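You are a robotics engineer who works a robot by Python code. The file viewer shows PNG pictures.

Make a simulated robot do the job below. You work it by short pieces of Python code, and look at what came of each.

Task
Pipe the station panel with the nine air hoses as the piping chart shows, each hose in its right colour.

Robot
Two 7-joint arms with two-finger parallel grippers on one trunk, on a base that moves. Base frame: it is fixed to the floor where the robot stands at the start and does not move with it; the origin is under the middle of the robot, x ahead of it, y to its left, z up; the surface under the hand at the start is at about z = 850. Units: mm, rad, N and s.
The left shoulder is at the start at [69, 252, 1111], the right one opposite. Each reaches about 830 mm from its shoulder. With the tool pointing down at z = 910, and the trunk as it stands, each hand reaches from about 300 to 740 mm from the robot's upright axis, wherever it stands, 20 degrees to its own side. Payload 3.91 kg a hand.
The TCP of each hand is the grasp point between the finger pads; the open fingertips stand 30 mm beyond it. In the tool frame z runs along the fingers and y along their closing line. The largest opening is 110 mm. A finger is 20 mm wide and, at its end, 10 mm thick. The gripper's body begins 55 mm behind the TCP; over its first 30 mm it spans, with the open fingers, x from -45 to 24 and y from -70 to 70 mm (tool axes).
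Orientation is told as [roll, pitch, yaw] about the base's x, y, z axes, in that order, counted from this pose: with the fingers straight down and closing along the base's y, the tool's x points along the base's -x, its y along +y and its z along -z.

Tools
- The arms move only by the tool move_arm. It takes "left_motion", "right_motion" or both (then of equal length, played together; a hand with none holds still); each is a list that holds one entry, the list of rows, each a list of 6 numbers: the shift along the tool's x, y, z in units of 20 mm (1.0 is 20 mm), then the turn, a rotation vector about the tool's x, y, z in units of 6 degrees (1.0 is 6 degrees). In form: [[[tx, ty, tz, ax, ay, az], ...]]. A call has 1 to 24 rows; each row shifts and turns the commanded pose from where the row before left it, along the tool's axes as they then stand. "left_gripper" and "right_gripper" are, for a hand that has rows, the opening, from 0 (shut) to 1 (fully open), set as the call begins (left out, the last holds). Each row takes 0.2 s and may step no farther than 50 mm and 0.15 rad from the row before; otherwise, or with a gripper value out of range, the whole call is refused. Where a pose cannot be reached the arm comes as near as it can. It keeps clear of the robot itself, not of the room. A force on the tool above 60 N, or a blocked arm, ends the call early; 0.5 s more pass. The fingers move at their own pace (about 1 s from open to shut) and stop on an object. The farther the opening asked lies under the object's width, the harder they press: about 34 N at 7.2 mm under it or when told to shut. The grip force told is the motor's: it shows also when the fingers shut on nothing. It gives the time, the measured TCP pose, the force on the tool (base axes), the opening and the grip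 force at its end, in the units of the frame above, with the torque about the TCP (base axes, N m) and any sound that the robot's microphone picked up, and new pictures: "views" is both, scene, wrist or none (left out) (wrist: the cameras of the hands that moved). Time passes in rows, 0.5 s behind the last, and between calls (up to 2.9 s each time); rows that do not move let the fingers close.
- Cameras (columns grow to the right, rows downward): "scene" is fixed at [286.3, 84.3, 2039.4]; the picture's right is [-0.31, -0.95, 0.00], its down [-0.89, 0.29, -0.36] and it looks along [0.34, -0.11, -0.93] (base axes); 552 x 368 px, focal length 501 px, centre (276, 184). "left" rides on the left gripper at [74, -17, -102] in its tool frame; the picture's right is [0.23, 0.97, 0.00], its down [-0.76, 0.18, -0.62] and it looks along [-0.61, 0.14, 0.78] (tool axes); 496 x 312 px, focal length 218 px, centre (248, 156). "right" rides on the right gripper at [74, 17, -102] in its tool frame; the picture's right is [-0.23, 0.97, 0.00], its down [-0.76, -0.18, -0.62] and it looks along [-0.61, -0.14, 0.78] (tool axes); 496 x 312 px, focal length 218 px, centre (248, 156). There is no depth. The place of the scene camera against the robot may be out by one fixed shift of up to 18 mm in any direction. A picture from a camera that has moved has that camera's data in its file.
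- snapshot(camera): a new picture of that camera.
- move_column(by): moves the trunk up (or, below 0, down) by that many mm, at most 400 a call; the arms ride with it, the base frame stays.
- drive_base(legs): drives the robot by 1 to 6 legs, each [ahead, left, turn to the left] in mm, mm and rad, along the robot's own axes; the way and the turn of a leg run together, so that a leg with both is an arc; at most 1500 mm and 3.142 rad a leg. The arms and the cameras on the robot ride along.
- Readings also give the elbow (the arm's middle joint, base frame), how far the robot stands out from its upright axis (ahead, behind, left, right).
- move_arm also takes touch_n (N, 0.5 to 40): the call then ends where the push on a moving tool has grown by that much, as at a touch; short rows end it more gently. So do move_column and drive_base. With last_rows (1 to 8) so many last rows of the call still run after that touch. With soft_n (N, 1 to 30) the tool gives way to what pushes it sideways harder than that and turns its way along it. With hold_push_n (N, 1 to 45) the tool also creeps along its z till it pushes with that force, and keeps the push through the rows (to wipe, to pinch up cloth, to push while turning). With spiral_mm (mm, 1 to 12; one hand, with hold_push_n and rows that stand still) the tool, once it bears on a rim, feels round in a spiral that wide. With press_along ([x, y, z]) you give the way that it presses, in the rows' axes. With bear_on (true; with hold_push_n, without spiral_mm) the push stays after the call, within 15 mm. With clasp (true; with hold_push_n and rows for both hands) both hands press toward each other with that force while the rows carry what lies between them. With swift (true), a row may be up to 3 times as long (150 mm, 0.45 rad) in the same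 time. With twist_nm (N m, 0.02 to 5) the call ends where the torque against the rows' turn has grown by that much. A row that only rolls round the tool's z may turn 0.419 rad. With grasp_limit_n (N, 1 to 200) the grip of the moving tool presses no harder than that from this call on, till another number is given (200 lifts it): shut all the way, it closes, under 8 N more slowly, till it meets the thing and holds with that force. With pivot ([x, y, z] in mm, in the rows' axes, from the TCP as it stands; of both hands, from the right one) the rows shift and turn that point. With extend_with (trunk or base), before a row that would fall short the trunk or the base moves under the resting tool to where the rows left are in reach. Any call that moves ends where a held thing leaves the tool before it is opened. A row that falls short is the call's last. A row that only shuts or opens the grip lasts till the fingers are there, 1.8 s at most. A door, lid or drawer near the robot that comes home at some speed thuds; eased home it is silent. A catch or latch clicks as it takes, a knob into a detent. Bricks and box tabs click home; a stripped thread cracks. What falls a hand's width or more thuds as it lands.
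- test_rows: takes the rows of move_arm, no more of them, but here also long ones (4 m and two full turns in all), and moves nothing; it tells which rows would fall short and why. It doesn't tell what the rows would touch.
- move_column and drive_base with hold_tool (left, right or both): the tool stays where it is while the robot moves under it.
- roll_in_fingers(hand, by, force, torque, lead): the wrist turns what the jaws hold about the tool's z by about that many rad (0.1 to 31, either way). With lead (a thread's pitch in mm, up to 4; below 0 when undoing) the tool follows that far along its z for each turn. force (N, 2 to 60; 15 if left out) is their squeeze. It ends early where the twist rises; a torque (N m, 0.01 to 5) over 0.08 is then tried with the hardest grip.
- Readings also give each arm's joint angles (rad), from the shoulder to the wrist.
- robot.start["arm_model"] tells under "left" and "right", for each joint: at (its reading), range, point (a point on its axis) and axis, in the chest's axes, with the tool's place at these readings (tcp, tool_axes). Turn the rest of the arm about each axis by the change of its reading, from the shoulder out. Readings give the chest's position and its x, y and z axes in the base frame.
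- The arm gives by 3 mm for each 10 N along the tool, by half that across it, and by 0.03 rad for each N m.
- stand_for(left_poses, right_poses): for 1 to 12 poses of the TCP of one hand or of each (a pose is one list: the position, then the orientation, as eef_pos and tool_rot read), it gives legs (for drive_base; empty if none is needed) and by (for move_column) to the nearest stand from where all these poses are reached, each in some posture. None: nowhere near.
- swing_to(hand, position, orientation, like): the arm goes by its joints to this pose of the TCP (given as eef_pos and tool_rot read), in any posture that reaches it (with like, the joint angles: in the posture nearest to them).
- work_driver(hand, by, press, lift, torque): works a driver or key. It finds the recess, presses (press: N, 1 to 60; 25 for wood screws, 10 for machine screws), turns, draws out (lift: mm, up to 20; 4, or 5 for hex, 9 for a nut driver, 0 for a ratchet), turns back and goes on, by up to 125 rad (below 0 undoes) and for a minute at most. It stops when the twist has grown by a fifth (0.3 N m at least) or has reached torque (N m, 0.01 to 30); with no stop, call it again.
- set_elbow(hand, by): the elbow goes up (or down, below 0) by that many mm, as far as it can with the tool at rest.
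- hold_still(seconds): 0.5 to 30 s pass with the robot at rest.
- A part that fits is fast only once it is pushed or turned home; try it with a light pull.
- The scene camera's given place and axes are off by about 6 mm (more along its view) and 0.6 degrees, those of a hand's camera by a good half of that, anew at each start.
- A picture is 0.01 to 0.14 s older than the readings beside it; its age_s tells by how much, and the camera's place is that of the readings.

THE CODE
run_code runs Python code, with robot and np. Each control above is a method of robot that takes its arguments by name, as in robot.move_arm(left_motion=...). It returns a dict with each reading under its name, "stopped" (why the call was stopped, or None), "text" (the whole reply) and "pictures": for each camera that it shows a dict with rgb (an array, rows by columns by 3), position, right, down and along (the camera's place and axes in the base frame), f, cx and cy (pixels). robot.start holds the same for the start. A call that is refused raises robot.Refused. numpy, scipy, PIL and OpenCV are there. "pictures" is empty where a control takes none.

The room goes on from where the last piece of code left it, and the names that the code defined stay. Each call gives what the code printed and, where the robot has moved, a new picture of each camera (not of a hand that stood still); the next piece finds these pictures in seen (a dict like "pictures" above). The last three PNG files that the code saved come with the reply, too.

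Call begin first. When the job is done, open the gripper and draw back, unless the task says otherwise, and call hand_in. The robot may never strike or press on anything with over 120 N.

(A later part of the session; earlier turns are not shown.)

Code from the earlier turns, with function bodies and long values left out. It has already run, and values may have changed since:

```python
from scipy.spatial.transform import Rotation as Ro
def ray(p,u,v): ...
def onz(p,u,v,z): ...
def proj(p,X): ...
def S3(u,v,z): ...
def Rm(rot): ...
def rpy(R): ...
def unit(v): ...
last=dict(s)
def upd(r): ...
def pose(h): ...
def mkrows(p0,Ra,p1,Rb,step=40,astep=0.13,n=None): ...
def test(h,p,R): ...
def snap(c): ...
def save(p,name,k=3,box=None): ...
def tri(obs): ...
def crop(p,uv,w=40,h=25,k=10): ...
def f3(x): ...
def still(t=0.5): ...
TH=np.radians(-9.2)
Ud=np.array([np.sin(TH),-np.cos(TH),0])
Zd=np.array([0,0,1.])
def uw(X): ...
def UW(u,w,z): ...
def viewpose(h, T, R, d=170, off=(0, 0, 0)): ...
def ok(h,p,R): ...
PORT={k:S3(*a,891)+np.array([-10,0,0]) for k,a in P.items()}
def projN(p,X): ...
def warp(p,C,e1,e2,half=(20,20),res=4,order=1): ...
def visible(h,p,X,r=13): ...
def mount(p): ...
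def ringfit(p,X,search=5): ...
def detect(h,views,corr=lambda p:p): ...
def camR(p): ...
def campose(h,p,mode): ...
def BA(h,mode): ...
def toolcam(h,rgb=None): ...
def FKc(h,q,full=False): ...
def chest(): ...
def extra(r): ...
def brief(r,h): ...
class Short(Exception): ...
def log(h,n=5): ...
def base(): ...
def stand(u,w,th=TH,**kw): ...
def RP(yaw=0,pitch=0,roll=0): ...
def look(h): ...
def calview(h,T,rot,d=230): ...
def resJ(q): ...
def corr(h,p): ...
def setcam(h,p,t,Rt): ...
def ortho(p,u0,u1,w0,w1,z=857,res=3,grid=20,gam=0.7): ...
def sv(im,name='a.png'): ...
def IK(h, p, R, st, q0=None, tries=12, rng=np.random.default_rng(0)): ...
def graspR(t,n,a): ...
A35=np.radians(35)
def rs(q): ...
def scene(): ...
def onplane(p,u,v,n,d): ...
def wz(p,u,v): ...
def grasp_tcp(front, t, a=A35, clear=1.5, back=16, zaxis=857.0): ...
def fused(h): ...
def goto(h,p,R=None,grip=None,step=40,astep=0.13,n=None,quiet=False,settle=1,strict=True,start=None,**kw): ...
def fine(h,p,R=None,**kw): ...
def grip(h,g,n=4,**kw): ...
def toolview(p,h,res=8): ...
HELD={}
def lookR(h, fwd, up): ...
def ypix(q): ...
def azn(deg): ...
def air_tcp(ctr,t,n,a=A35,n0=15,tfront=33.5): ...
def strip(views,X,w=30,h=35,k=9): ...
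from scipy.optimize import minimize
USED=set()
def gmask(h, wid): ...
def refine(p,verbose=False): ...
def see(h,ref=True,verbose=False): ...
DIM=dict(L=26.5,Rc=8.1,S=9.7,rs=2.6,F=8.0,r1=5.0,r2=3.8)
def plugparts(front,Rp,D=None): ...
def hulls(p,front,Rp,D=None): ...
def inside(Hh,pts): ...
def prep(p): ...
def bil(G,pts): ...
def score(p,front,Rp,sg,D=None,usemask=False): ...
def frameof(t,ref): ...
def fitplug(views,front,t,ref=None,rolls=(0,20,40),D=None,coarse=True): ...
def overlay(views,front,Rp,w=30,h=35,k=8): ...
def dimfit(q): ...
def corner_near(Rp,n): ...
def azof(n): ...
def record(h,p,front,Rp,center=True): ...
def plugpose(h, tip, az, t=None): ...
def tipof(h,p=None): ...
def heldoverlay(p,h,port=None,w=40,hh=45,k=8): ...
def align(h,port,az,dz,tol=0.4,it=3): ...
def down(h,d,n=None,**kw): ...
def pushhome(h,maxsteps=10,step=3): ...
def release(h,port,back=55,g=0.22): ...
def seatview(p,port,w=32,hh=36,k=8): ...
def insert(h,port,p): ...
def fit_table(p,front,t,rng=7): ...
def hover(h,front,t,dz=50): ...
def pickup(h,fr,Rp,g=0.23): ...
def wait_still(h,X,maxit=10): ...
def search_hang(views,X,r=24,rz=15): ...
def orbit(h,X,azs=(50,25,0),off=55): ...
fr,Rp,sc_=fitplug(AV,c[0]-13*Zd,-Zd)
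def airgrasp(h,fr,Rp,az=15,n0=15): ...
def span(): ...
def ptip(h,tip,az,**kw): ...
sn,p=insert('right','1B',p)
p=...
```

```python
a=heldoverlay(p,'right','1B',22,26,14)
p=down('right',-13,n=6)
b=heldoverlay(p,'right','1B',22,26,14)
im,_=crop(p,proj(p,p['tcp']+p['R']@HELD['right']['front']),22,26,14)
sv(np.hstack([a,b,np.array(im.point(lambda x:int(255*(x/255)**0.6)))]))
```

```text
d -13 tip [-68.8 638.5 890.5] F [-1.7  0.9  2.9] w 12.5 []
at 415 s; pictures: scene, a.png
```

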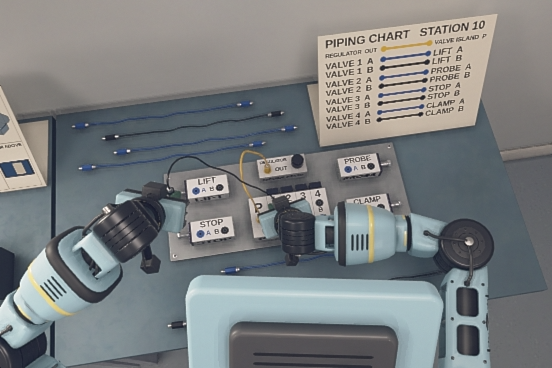

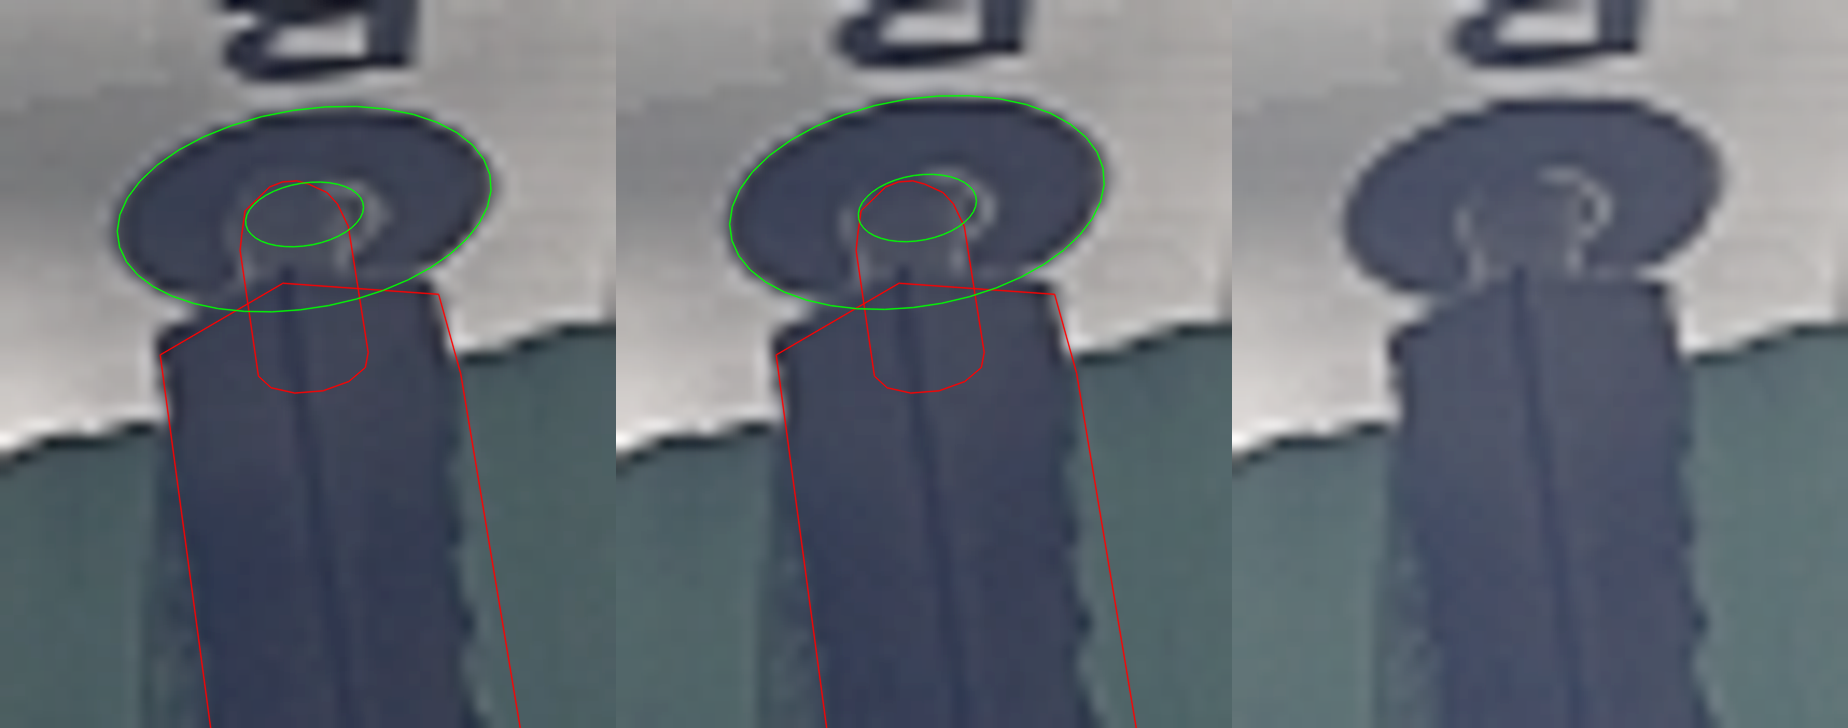

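```python
def nudge(h,dn=0,dt=0,dy=0):
    H=HELD[h]; t=H['t']; n=np.array([-t[2],0,t[0]]); d=n*dn+t*dt+np.array([0,dy,0]); H['front']=H['front']+d; H['tip']=H['tip']+d
down('right',-6,n=3)
nudge('right',dn=-1.8,dt=-0.4)
p=align('right','1B',12,2.5,tol=0.3,it=4); a=heldoverlay(p,'right','1B',22,26,14)
p=down('right',4,n=4); p=down('right',3,n=3)
sv(np.hstack([a,heldoverlay(p,'right','1B',22,26,14)]))
```

```text
d -6 tip [-68.6 638.4 895.5] F [ 0.1  0.2 -0. ] w 12.5 []
tip error u,w,z [ 0.1 -0.1 -0.2]
  d 4 tip [-69.5 639.1 891.2] F [-0.9  2.3  1.5] w 12.5 []
  d 3 tip [-69.5 639.1 889.4] F [-1.2  2.8  3. ] w 12.5 []
at 421 s; pictures: scene, a.png
```

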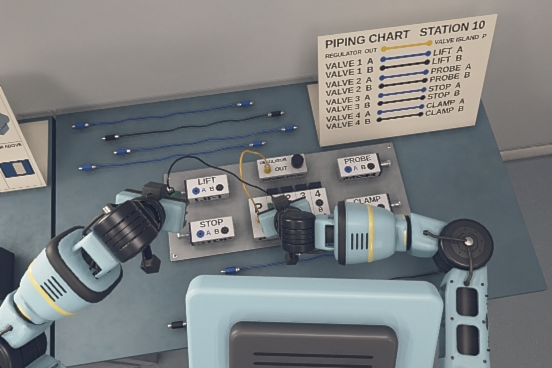

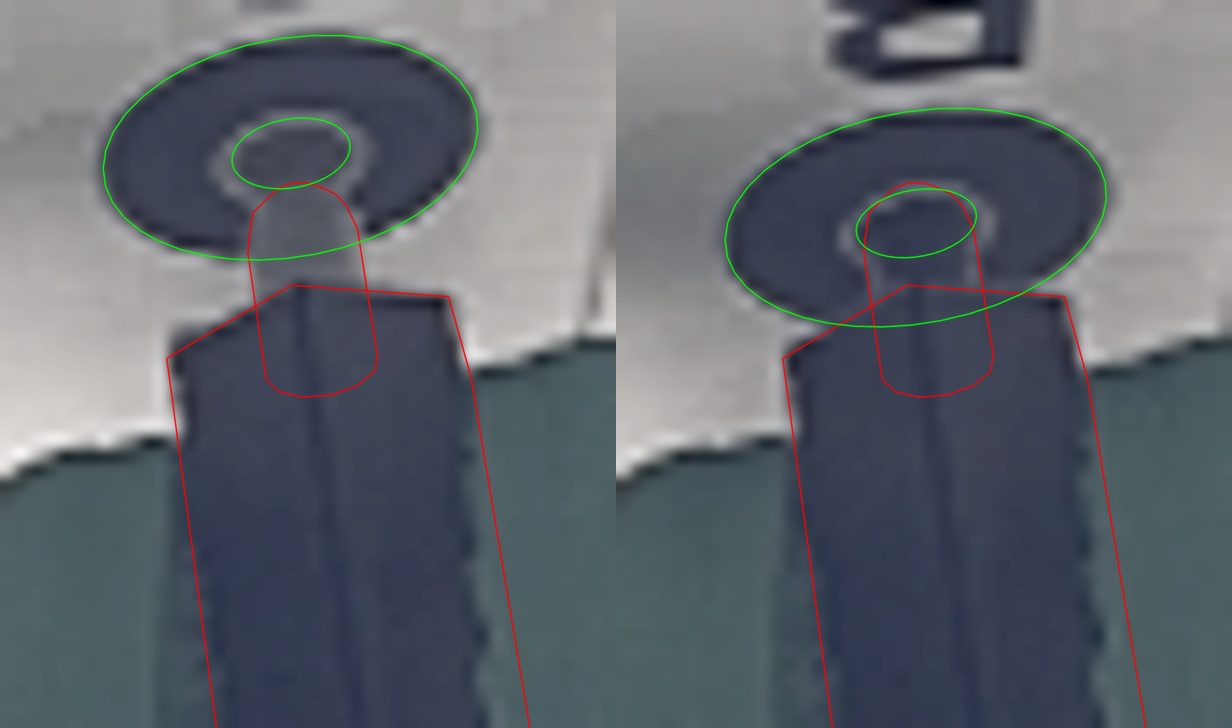

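```python
def pushhome(h,maxsteps=10,step=3):
    snapped=False
    for i in range(maxsteps):
        p=down(h,step,n=3)
        if any('snap' in e or 'click' in e for e in p['ex']): snapped=True
        if (snapped and p['F'][2]>11) or p['F'][2]>20: break
        if not snapped and p['F'][2]>7.5 and p['tip'][2]>889.8: print('on the rim'); break
    return snapped,p
def unload(h,p):
    for i in range(3):
        if p['F'][2]<3.5: break
        p=down(h,-(p['F'][2]-2.5)*0.45,n=3)
    return p
sn,p=pushhome('right'); p=unload('right',p); a=heldoverlay(p,'right','1B',32,36,8)
if sn:
    p=release('right','1B'); sv(np.hstack([a,seatview(p,'1B')]))
```

```text
d 3 tip [-69.5 639.2 887.8] F [-1.2  2.5  5.9] w 12.5 []
  d 3 tip [-69.5 639.1 886.5] F [-1.   4.4 10.1] w 12.5 []
  d 3 tip [-69.5 639.1 883.1] F [-1.1  4.6  8.4] w 12.5 ['heard: snap']
  d 3 tip [-69.5 639.2 881.9] F [-0.4  3.8 12.3] w 12.5 []
  d -4.41 tip [-69.5 639.1 881.9] F [0.7 4.7 3.4] w 12.5 []
right t=429 uwz [-67.4 625.9 925.7] rot [-0.006 -0.625  0.053] F [0.19, -0.05, 0.04] w 24.4 gf 0.1 q [ 2.09  0.39 -1.69  1.78 -2.18  1.25 -1.83] 
right t=431 uwz [-58.3 582.4 958.4] rot [ 0.    -0.612  0.05 ] F [-0.2, -0.5, 0.2] w 24.4 gf 0.0 q [ 2.15  0.45 -1.65  1.96 -2.12  1.35 -1.76]
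at 431 s; pictures: scene, right, a.png
```

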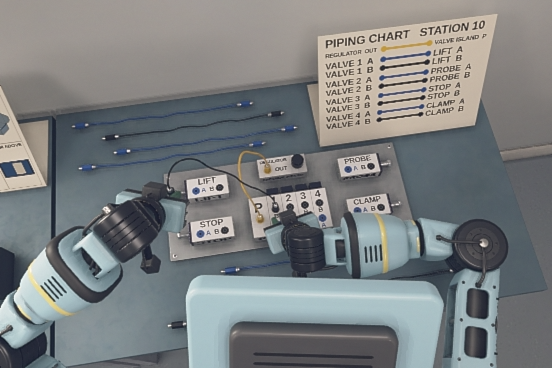

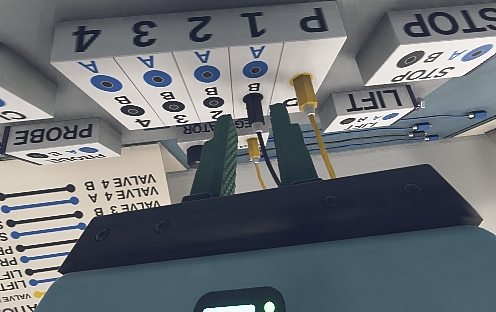

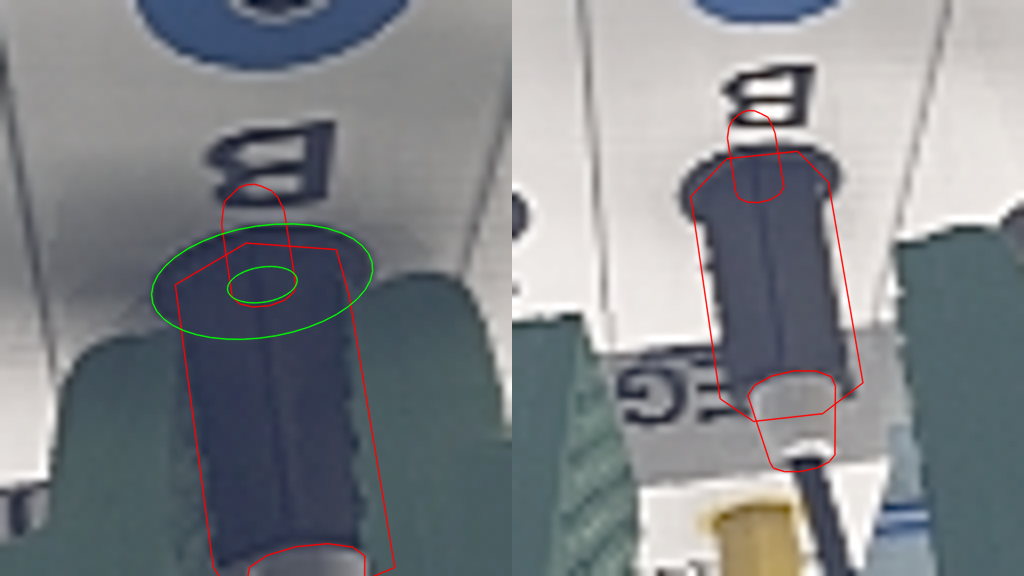

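```python
goto('right',UW(0,520,1020),step=25,settle=0,quiet=True)
goto('right',UW(220,480,1060),step=35,quiet=True)
ptip('left',UW(-225,690,1020),-20)
ptip('left',PORT['liftB']+[0,0,40],-20)
p=align('left','liftB',-20,3,tol=0.35,it=4); sv(heldoverlay(p,'left','liftB'))
def insert(h,port,p):
    d=tipof(h,p)[2]-889.3
    p=down(h,d,n=5)
    sn,p=pushhome(h,step=3)
    p=unload(h,p)
    return sn,p
sn,p=insert('left','liftB',p); print(sn)
```

```text
left tip [-222.9  689.5 1021.2] az -20 q [ 2.1   0.58 -1.29  1.66  1.22 -1.4   0.71]
left tip [-196.2  712.9  931.2] az -20 q [ 1.98  0.52 -1.37  1.6   1.07 -1.25  0.76]
tip error u,w,z [-0.2  0.2 -0.3]
  d 5.422360018291101 tip [-196.1  715.1  890.4] F [ 1.8 -0.1  0.8] w 14.5 []
  d 3 tip [-196.   714.8  888.8] F [ 1.  -2.6  3.2] w 14.5 []
  d 3 tip [-196.   714.7  887.4] F [ 0.8 -0.9  5.6] w 14.5 []
  d 3 tip [-196.   714.9  886.4] F [ 1.4 -1.3  8.6] w 14.5 []
  d 3 tip [-195.9  714.4  885.6] F [-0.3  1.3 11.8] w 14.5 []
  d 3 tip [-196.   715.1  881.3] F [ 0.3 -0.8  9.7] w 14.5 ['heard: snap']
  d 3 tip [-195.9  715.   881.4] F [-0.9 -1.  14. ] w 14.5 []
  d -5.193 tip [-196.   715.2  881.3] F [ 0.8 -0.   6.2] w 14.5 []
  d -1.6785000000000003 tip [-196.   715.   881.4] F [ 2.  -0.4  4.6] w 14.5 []
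  d -0.9225 tip [-196.   715.2  881.2] F [ 0.8 -0.7  3.2] w 14.5 []
True
at 453 s; pictures: scene, right, left, a.png
```

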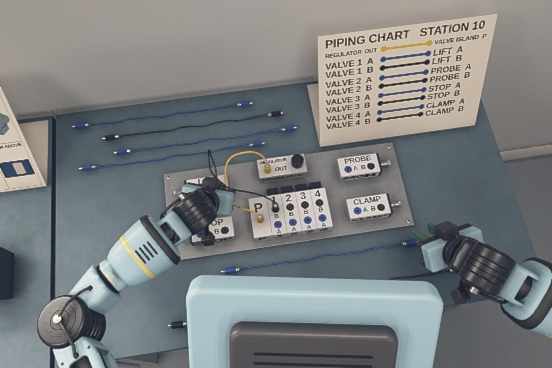

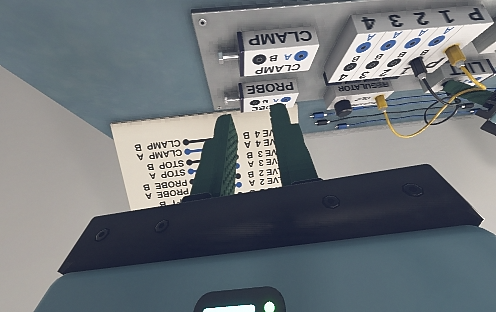

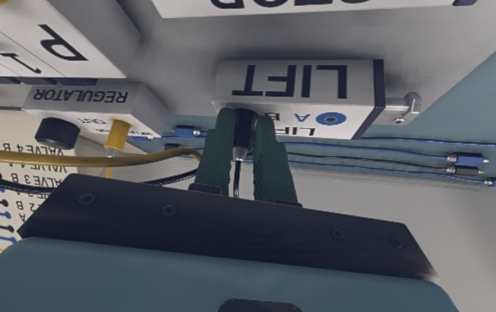

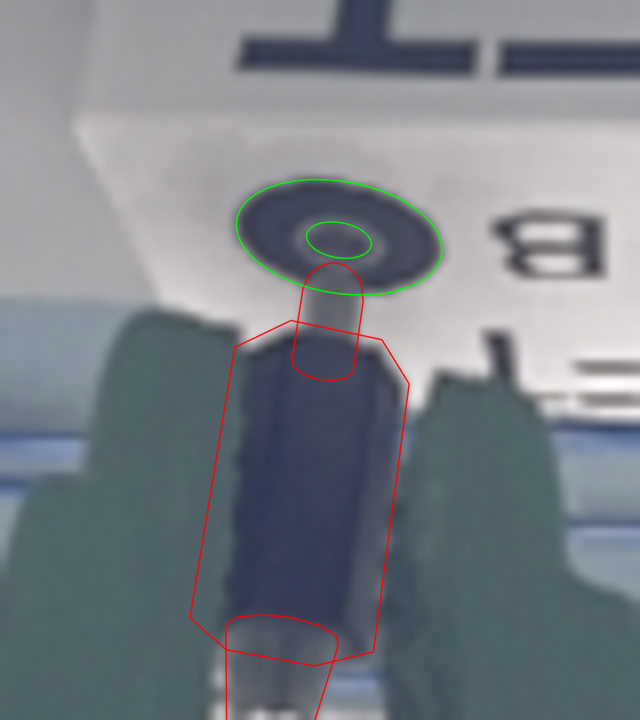

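```python
def release(h,port,back=55,g=0.22):
    r=upd(robot.move_arm(**{h+'_motion':[[[0.]*6]*3],h+'_gripper':g})); 
    if extra(r): print(extra(r))
    t,R=fused(h); n=unit([R[0,2],R[1,2],0])
    r=goto(h,t-n*22+[0,0,12],step=8,settle=0,quiet=True,touch_n=3)
    if not r['stopped']: r=goto(h,t-n*back*0.8+[0,0,back*0.6],step=8,quiet=True,touch_n=3)
    USED.add(port); p=see(h)
    if r['stopped']: raise Short('touch on retreat')
    return p
p=release('left','liftB'); a=seatview(p,'liftB')
goto('left',UW(-270,590,1010),step=8,touch_n=3)
goto('left',UW(-360,480,1060),step=30)
still(2); save(scene(),'b.png',5,(150,110,370,270)); sv(a)
```

```text
left t=461 uwz [-269.8  589.  1007.9] rot [ 0.002 -0.611 -0.514] F [-0.4, -0.3, 1.1] w 24.5 gf 0.0 q [ 1.99  0.83 -1.3   2.07  1.15 -1.38  0.88] 
left t=463 uwz [-361.6  481.5 1060.6] rot [ 0.002 -0.611 -0.514] F [0.0, -0.4, -0.4] w 24.5 gf 0.0 q [ 2.06  1.25 -1.15  2.41  1.43 -1.43  0.82]
at 465 s; pictures: scene, left, b.png, a.png
```

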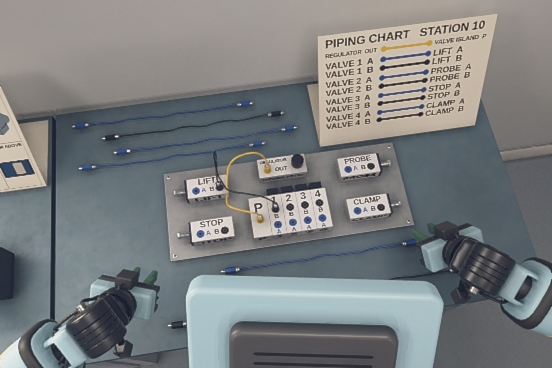

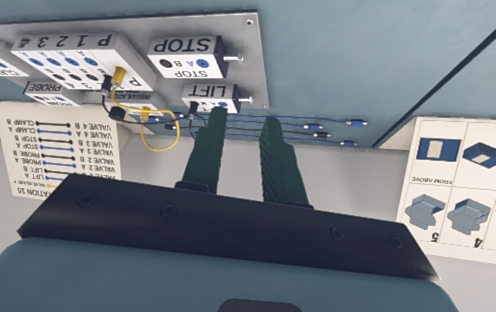

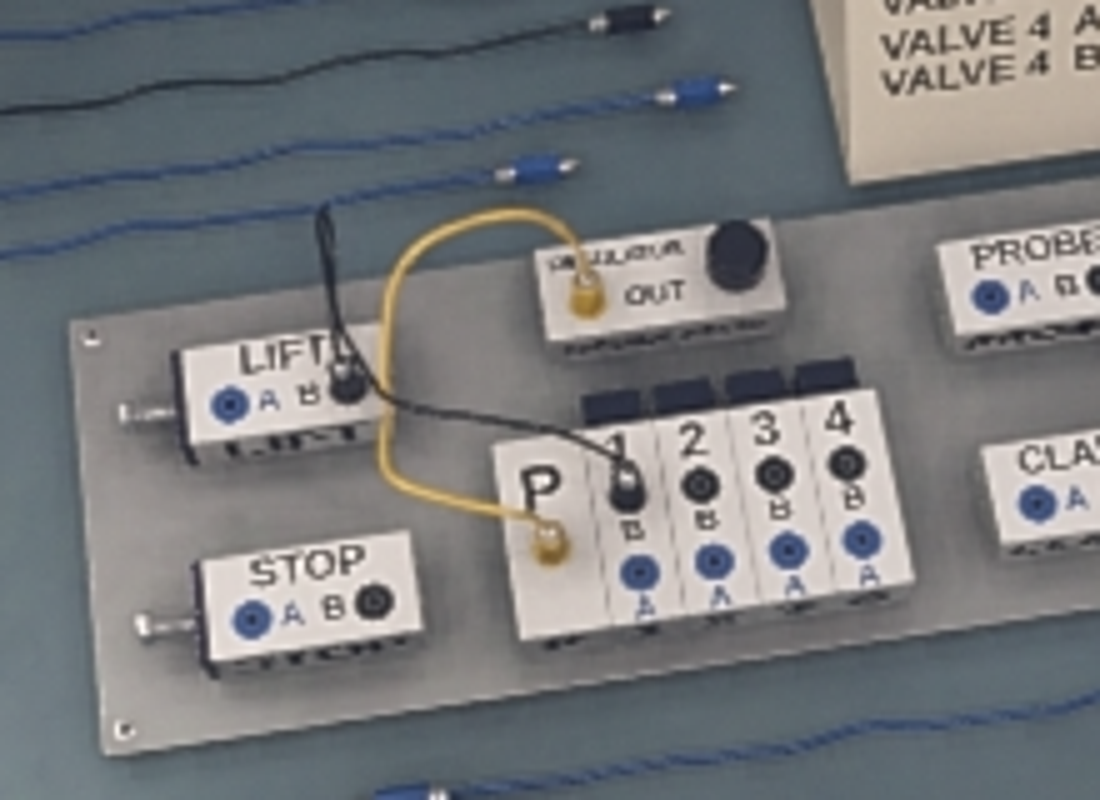

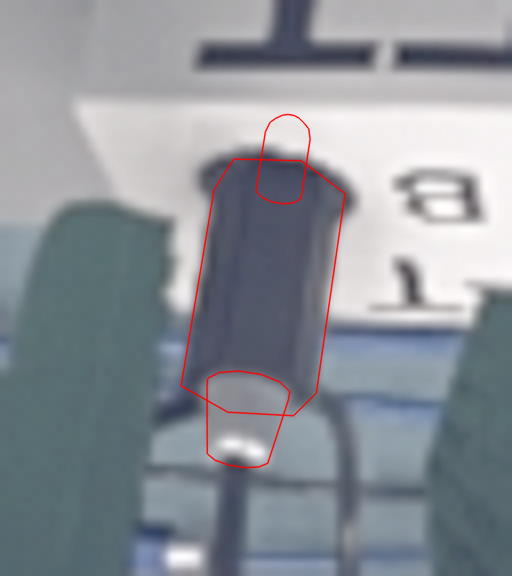

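```python
tcp,R=grasp_tcp(UW(116,395,857),Ud,back=17)
for st in [(0,-60),(30,-90),(60,-100),(0,-120)]:
    print(st,IK('left',tcp,R,(*st,TH),q0=[1.66,0.45,-1.44,1.8,1.56,-0.69,2.69],tries=1))
stand(20,-100)
goto('left',UW(-110,380,1020),RP(0.9,0.3),quiet=True)
p,fr,Rp=hover('left',UW(116,395,857),Ud); sv(overlay([p],fr,Rp,40,40))
```

```text
(0, -60) [(0.44559812730671133, array([ 1.1 ,  0.15, -0.73,  1.79,  1.13, -1.31,  2.56]), array([-280.2,  210.4,  850.6]))]
(30, -90) [(0.4468135404967519, array([ 1.37,  0.39, -1.03,  1.72,  1.44, -1.01,  2.56]), array([-323.7,  227.7,  919.4]))]
(60, -100) [(0.5136732933188006, array([ 1.48,  0.51, -1.16,  1.72,  1.6 , -0.9 ,  2.49]), array([-327.7,  224. ,  951.6]))]
(0, -120) [(0.5038592827228854, array([ 1.46,  0.3 , -1.1 ,  1.55,  1.5 , -0.96,  2.5 ]), array([-322.8,  220.3,  937.2]))]
base [  24.7 -102.     0. ] 0.007 
left t=473 uwz [ 84.  398.7 926.4] rot [-0.005  0.957  1.408] F [0.6, -0.2, -0.5] w 55.4 gf 0.0 q [ 1.65  0.43 -1.25  1.7   1.62 -0.87  2.63] 
table fit [121.6 394.4 857. ] dir [99.9 -4.4  0. ] score 5.27
at 473 s; pictures: scene, right, left, a.png
```

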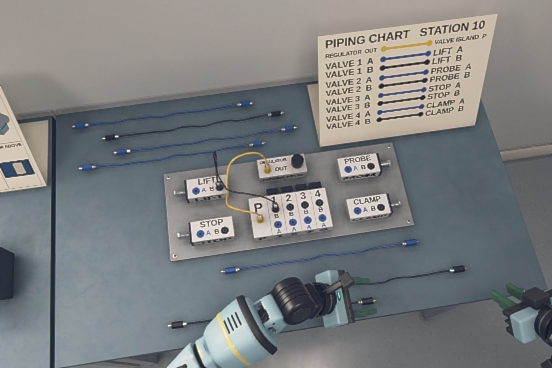

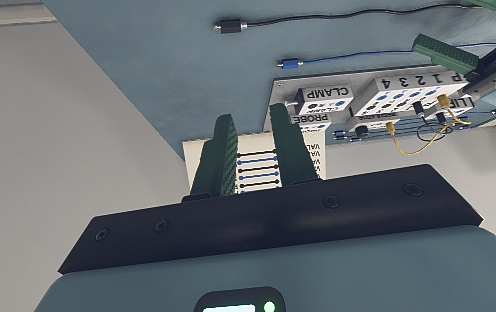

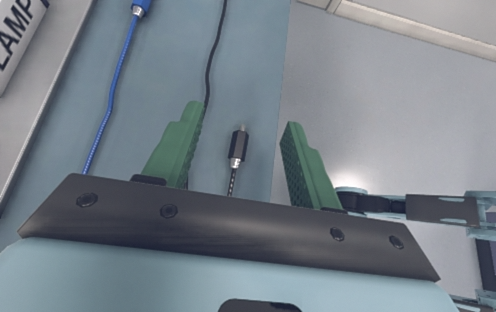

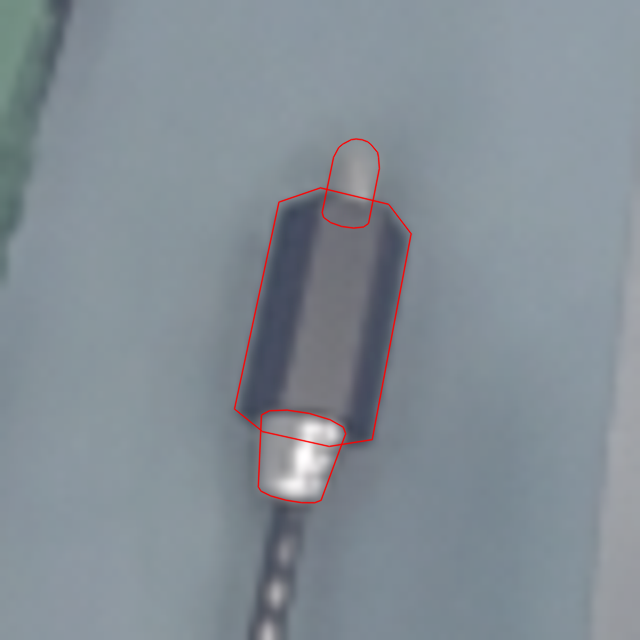

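```python
print(uw(np.array(last['left_elbow'])))
a=pickup('left',fr,Rp)
def rel(du,dw,z): b,th=base(); return b+UW(du,dw,z)
def present(side=1):
    # carry the hanging hose to the front of the robot and fit the free plug with the right camera
    Rl=graspR(Ud,-Zd,A35)
    goto('left',rel(30,517,1405),Rl,step=10,quiet=True)
    Xg=fused('left')[0]+UW(-42,1.5,-425)
    tcp,R=air_tcp(Xg,-Zd,azn(45)); goto('right',tcp-azn(45)*75,R,grip=1,quiet=True)
    still(8); wait_still('right',Xg)
    V=orbit('right',Xg,off=60)
    c=search_hang(V,Xg); fr,Rp,sc_=fitplug(V,c[0]-13*Zd,-Zd); print('hang fit',uw(fr),uw(Rp[:,2]*100),'score %.2f'%sc_,'vs guess',uw(fr+13*Zd-Xg))
    return V,fr,Rp
Rl=graspR(Ud,-Zd,A35)
goto('left',UW(0,405,1080),Rl,step=25,settle=0,quiet=True)
goto('left',UW(-180,410,1290),step=25,settle=0,quiet=True)
goto('left',UW(-260,412,1350),step=12,quiet=True)
goto('left',UW(-285,412,1385),step=6,quiet=True)
AV,fr,Rp=present()
b=overlay(AV,fr,Rp); sv(a,'a.png'); sv(b,'b.png')
```

```text
[-344.7  253.9  992.3]
left t=477 uwz [ 89.8 395.6 875.6] rot [-0.012  0.96   1.357] F [-0.27, -0.22, 0.52] w 14.6 gf 33.9 q [ 1.58  0.4  -1.29  1.63  1.65 -0.83  2.47] 
offset from plan [ 0.8  0.  -0.9]
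left front [ 3.4  0.2 37.4] a 35.0
left t=478 uwz [ 89.6 395.9 909. ] rot [-0.014  0.958  1.355] F [1.1, 0.4, -0.8] w 14.6 gf 34.2 q [ 1.63  0.4  -1.26  1.66  1.66 -0.87  2.54] 
still after 3 [6.4 5.3]
hang fit [ 13.3 415.5 966.4] [   2.5    0.5 -100. ] score 6.51 vs guess [-2.6 -2.7  1.2]
at 529 s; pictures: scene, right, left, a.png, b.png
```

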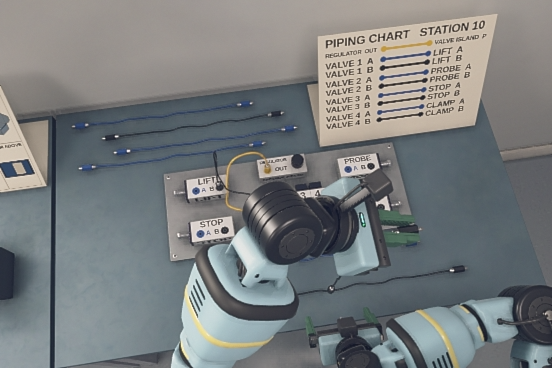

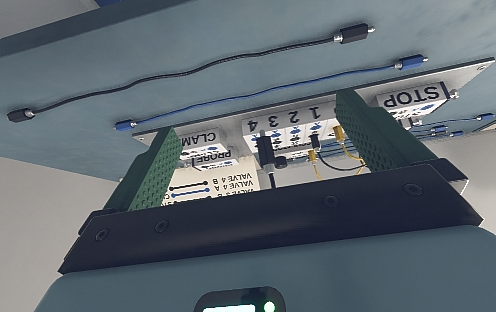

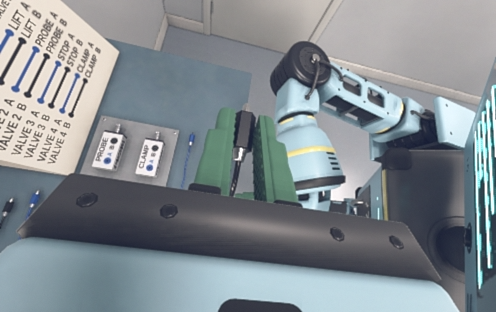

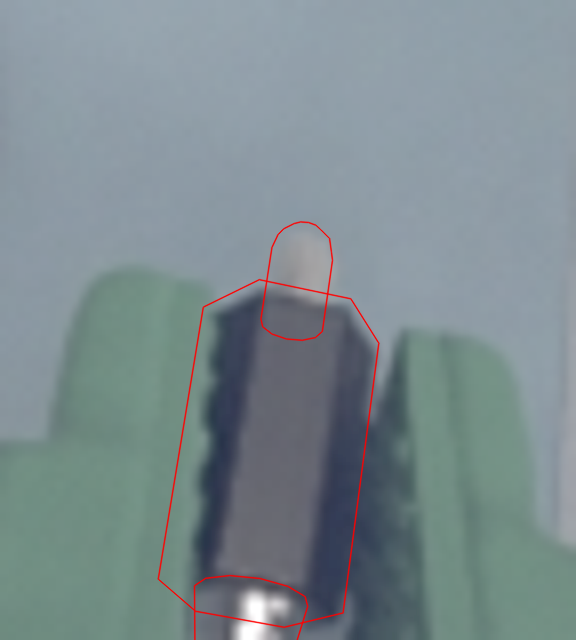

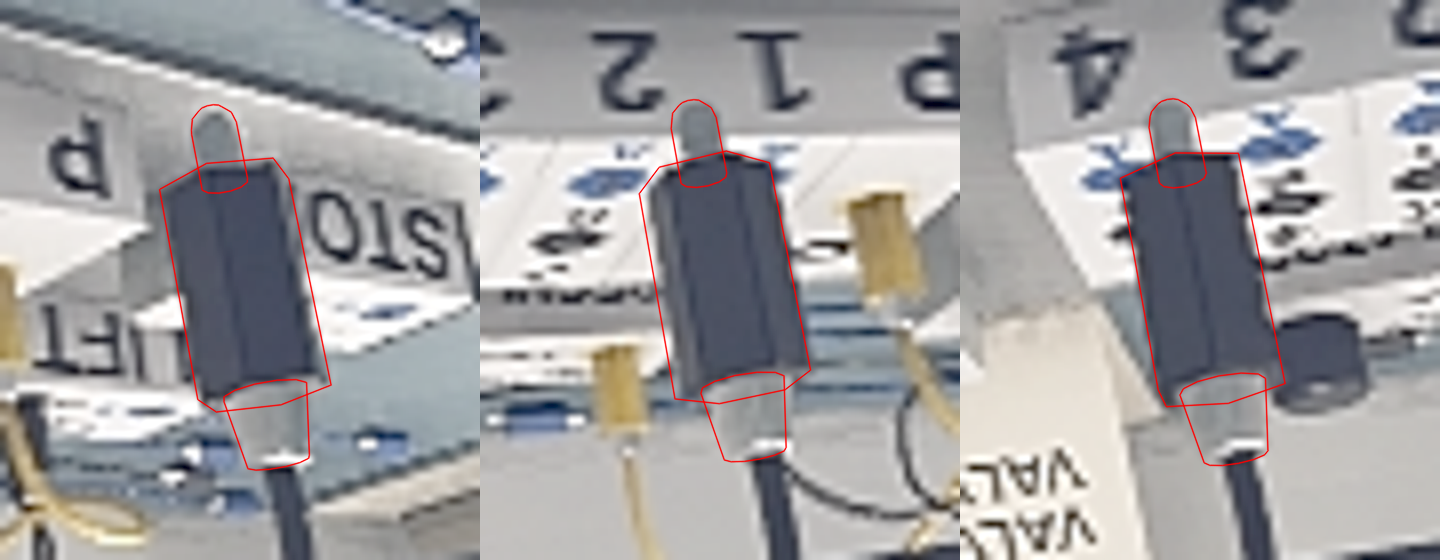

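```python
DIM.update(Rc=7.8,rs=2.7)
def rollfit(views,fr,Rp):
    out=[]; angs=np.radians(np.arange(-20,21,1.))
    for d in angs:
        Q=Rp@Ro.from_rotvec([0,0,d]).as_matrix(); tot=0
        for p in views:
            vd=unit(p['position']-fr); v2=unit(vd-Q[:,2]*(vd@Q[:,2]))
            for k in range(6):
                c=np.cos(k*np.pi/3)*Q[:,0]+np.sin(k*np.pi/3)*Q[:,1]
                if c@v2>0.8:
                    pts=projN(p,fr+c*DIM['Rc']-np.linspace(3,22,20)[:,None]*Q[:,2]); e=unit(pts[-1]-pts[0]); nr=np.array([e[1],-e[0]])
                    g=bil(p['g'][0.6],pts); tot+=np.linalg.norm((g[:,:3]*nr[0]+g[:,3:]*nr[1]).mean(0))
        out.append(tot)
    d=angs[int(np.argmax(out))]; print('roll corr',np.degrees(d).round(),np.round(out[::2],0)); return Rp@Ro.from_rotvec([0,0,d]).as_matrix()
fr,Rp,sc_=fitplug(AV,fr,Rp[:,2],Rp[:,0],rolls=(0,)); print(uw(fr),uw(Rp[:,2]*100),azof(corner_near(Rp,azn(15))))
Rp=rollfit(AV,fr,Rp)
sv(airgrasp('right',fr,Rp))
```

```text
[ 13.7 415.1 965.7] [  6.2  -4.9 -99.7] -0.441400132448917
roll corr 1.0 [ 3.  3.  4.  5.  8.  9. 12. 14. 15. 12. 12. 31. 27. 26. 26. 23. 18. 12.
  3.  3.  3.]
az -1.4
offset [-0.6 -0.   0.5]
right t=533 uwz [ 10.  402.7 999.1] rot [-0.07  -0.567 -0.15 ] F [-0.07, -0.26, 0.09] w 12.6 gf 33.9 q [ 2.25  0.19 -1.59  1.84 -1.97  1.65 -1.5 ] 
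right front [ 7.2  0.4 35.7] a 35.3
at 533 s; pictures: scene, right, a.png
```

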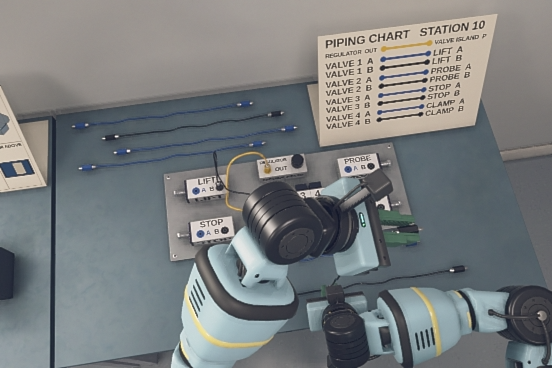

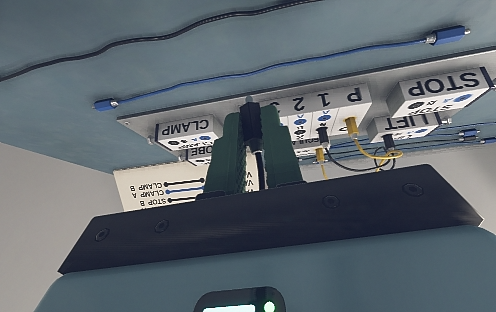

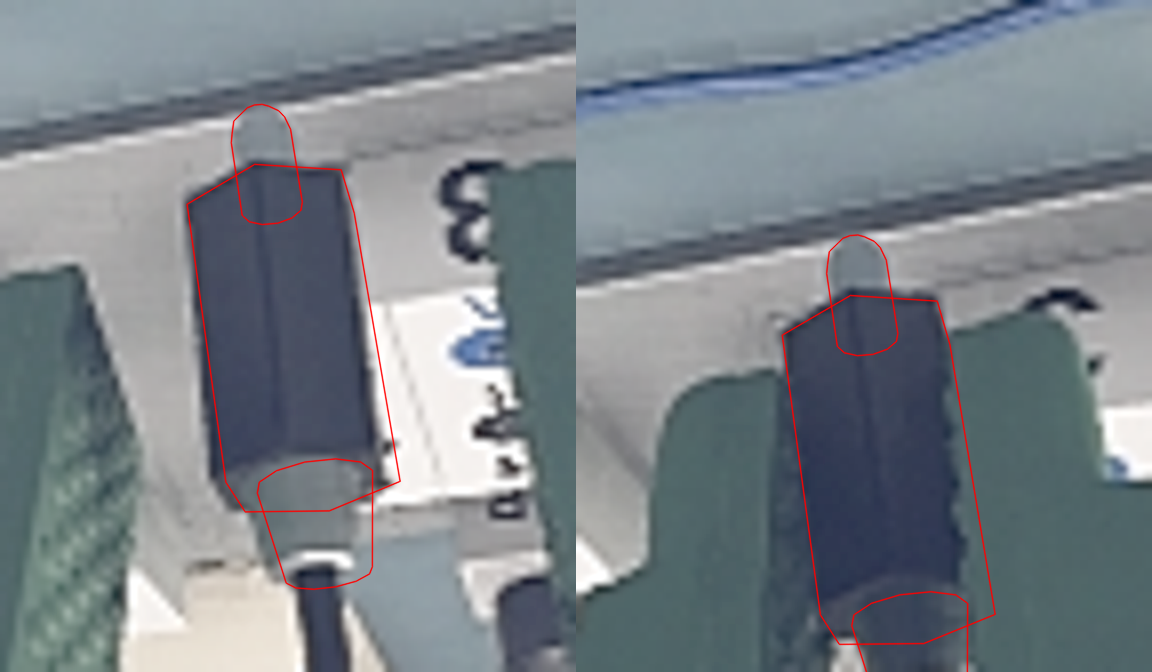

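```python
def fitplug(views,front,t,ref=None,rolls=(0,20,40),D=None,coarse=True,prior=0.04):
    for p in views: prep(p)
    F0=frameof(t,Ud if ref is None else ref); front=np.array(front,float); best=None
    def mk(q):
        Rp=F0@Ro.from_rotvec([q[3]/15,q[4]/15,0]).as_matrix()@Ro.from_rotvec([0,0,q[5]/6]).as_matrix()
        return front-13*F0[:,2]+q[:3]+13*Rp[:,2],Rp
    def cost(q,sg):
        f,Rp=mk(q); return -np.mean([score(p,f,Rp,sg,D) for p in views])+prior*(Rp[0,2]**2+Rp[1,2]**2)/0.035**2
    for ro in rolls:
        q=np.array([0,0,0,0,0,np.radians(ro)*6])
        for sg,st in ((1.6,1.5),(0.6,0.6),(0.6,0.3)):
            f=minimize(cost,q,args=(sg,),method='Nelder-Mead',options=dict(initial_simplex=np.r_[[q],q+st*np.eye(6)],xatol=0.02,fatol=3e-4,maxfev=600)); q=f.x
        if best is None or f.fun<best.fun: best=f
    return (*mk(best.x),-best.fun)
fr,Rp,sc_=fitplug(AV,fr,-Zd); print(uw(fr),uw(Rp[:,2]*100),sc_,azof(corner_near(Rp,azn(15))))
pb=see('right'); record('right',pb,fr,Rp)
sv(np.hstack([overlay(AV,fr,Rp,26,35,8),heldoverlay(pb,'right',None,26,35)]))
```

```text
[ 13.2 415.3 966.5] [   1.5    0.7 -100. ] 6.561593661864546 -1.2291516872573216
right front [ 6.6  0.4 35.2] a 32.1
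at 533 s; pictures: a.png
```

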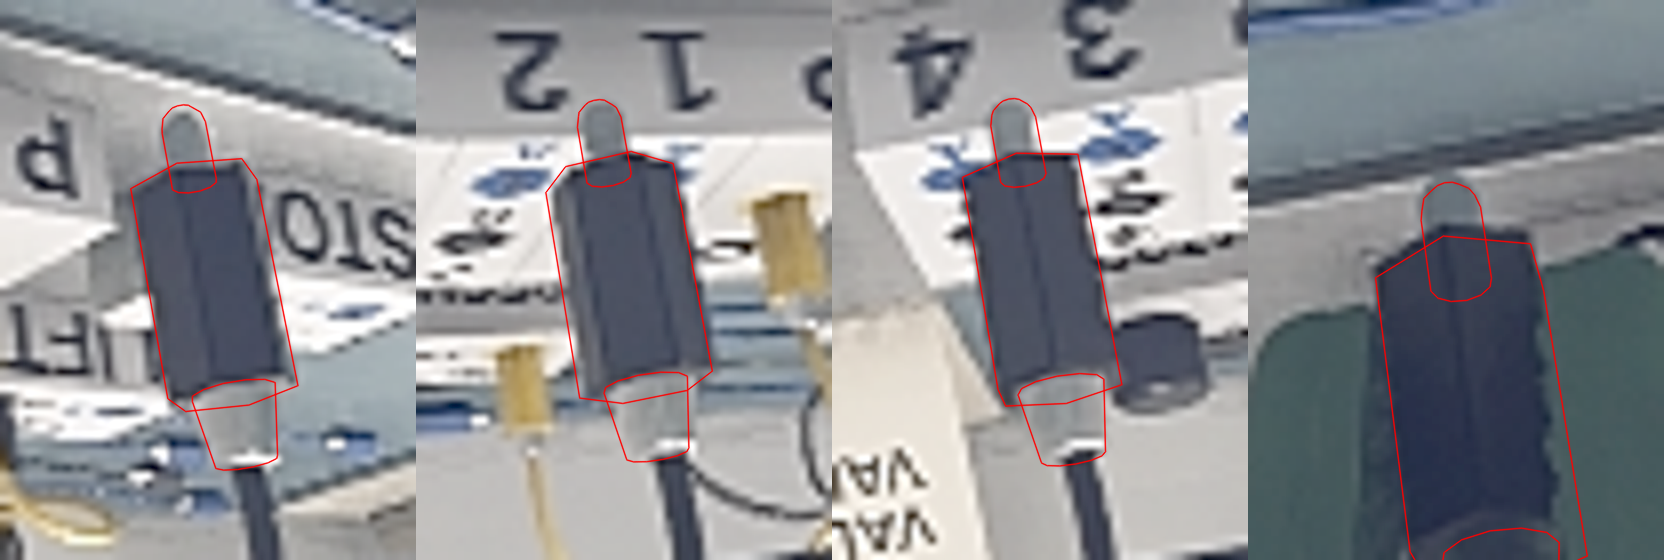

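```python
nudge('right',dn=-0.9,dt=0.35)
def unfold():
    goto('left',rel(-140,547,1240),step=20,quiet=True)
    ptip('right',rel(60,517,1010),15)
    ptip('left',rel(-140,560,1110),-15); print('span',span())
unfold()
stand(40,30)
ptip('left',UW(-60,590,1040),-10)
ptip('right',UW(150,640,1000),10); print(span())
ptip('left',UW(-20,610,1000),-5); print(span())
ptip('right',PORT['probeB']+[0,0,40],10); print(span())
p=align('right','probeB',10,3,tol=0.35,it=4); sv(heldoverlay(p,'right','probeB',26,30,10))
```

```text
right tip [  84.1  414.4 1013.2] az 15 q [ 2.3   0.53 -1.47  2.02 -1.83  1.5  -1.89]
left tip [-114.9  457.5 1110.3] az -15 q [ 2.42  0.68 -1.39  1.88  1.46 -1.51  0.95]
span 226
base [37.  28.2  0. ] 0.01 
left tip [ -59.   589.5 1040.8] az -10 q [ 2.33  0.57 -1.48  1.93  1.29 -1.48  1.19]
right tip [ 150.2  638.1 1000. ] az 10 q [ 2.24  0.58 -1.5   1.76 -1.89  1.41 -2.1 ]
218
left tip [-20.6 610.1 999.4] az -5 q [ 2.26  0.43 -1.54  1.84  1.17 -1.48  1.33]
173
right tip [183.  714.9 931.8] az 10 q [ 2.1   0.55 -1.55  1.49 -1.96  1.22 -2.3 ]
239
tip error u,w,z [-0.  -0.2  0.2]
at 554 s; pictures: scene, right, left, a.png
```

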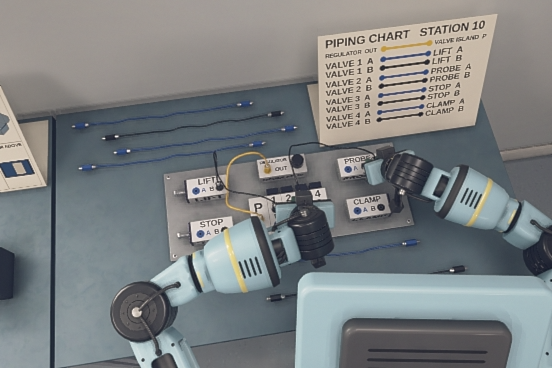

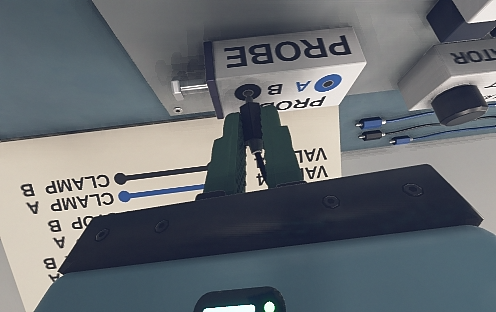

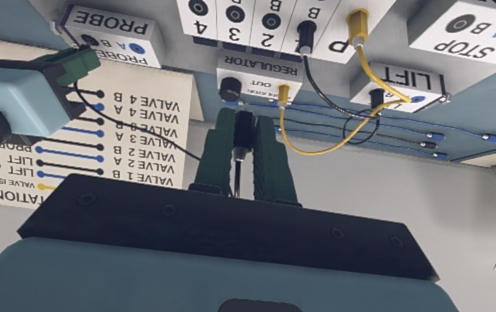

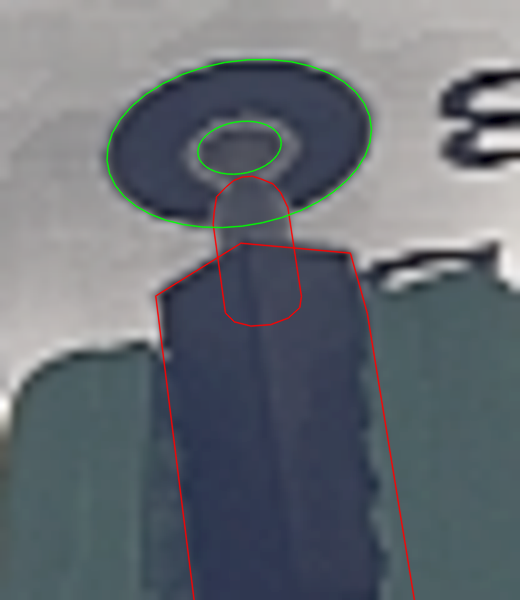

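```python
sn,p=insert('right','probeB',p); print(sn); a=heldoverlay(p,'right','probeB',32,36,8)
if sn:
    p=release('right','probeB'); sv(np.hstack([a,seatview(p,'probeB')]))
else: sv(a)
```

```text
d 5.857968144265897 tip [184.  712.6 890.1] F [-1.8  0.9  3.2] w 12.6 []
  d 3 tip [184.  712.5 888.5] F [-2.3  1.   5.7] w 12.6 []
  d 3 tip [184.  712.6 888.2] F [-1.6  2.6  6.2] w 12.6 []
  d 3 tip [183.9 712.6 887. ] F [-1.6  0.8 10.2] w 12.6 []
  d 3 tip [184.1 712.2 883.3] F [-2.2  3.3  8.8] w 12.6 ['heard: snap']
  d 3 tip [183.8 713.  882.5] F [-1.5  2.2 12.9] w 12.6 []
  d -4.6845 tip [183.7 713.1 882.4] F [-2.6  3.4  6.5] w 12.6 []
  d -1.7910000000000001 tip [183.8 712.9 882.4] F [-2.7  3.5  3.3] w 12.6 []
True
at 569 s; pictures: scene, right, a.png
```

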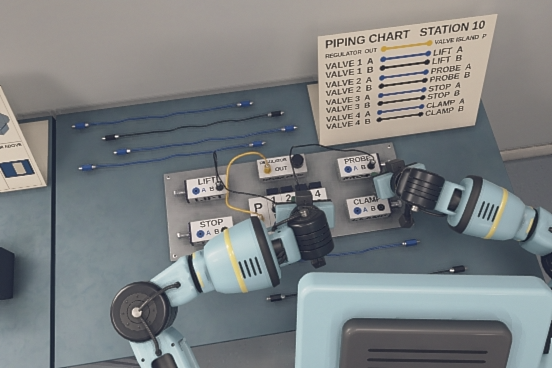

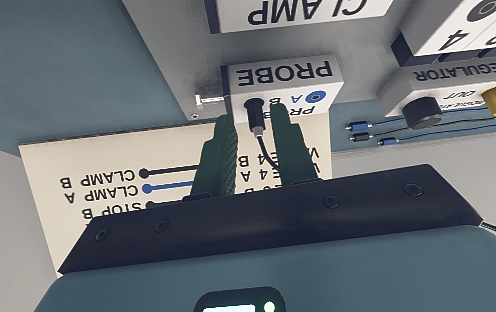

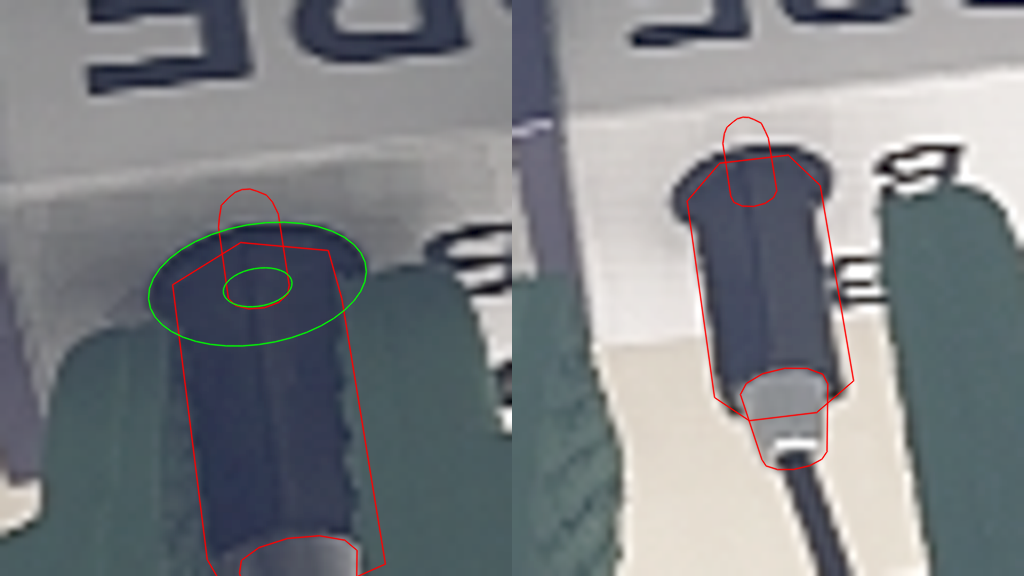

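```python
goto('right',UW(220,570,1010),step=20,settle=0,quiet=True)
goto('right',rel(330,450,1060),step=35,quiet=True)
ptip('left',PORT['2B']+[0,0,45],0)
p=align('left','2B',0,3,tol=0.35,it=4); a0=heldoverlay(p,'left','2B',32,36,8)
sn,p=insert('left','2B',p); print(sn); a=heldoverlay(p,'left','2B',32,36,8)
if sn:
    p=release('left','2B'); sv(np.hstack([a0,a,seatview(p,'2B')]))
else: sv(np.hstack([a0,a]))
```

```text
left tip [-32.5 636.5 935.8] az 0 q [ 2.15  0.41 -1.61  1.75  1.05 -1.42  1.39]
tip error u,w,z [ 0.3 -0.8  0.4]
  d 6.053027552007279 tip [-33.4 637.8 889.9] F [-0.4  1.6 -0.2] w 14.6 []
  d 3 tip [-33.3 637.8 888.3] F [-0.1  2.3  3.8] w 14.6 []
  d 3 tip [-33.4 637.8 887.1] F [-0.1  2.1  6.2] w 14.6 []
  d 3 tip [-33.3 637.9 885.9] F [-1.   1.6  9.4] w 14.6 []
  d 3 tip [-33.3 637.9 882.6] F [-0.6  2.   8.6] w 14.6 ['heard: snap']
  d 3 tip [-33.3 637.9 881.2] F [-0.7  1.5 11.4] w 14.6 []
  d -4.0275 tip [-33.3 637.9 881.2] F [0.1 2.3 4.7] w 14.6 []
  d -0.9765 tip [-33.3 637.9 881.2] F [0.4 2.4 3.5] w 14.6 []
  d -0.4634999999999999 tip [-33.3 637.8 881.2] F [0.3 2.2 3.3] w 14.6 []
True
at 593 s; pictures: scene, right, left, a.png
```

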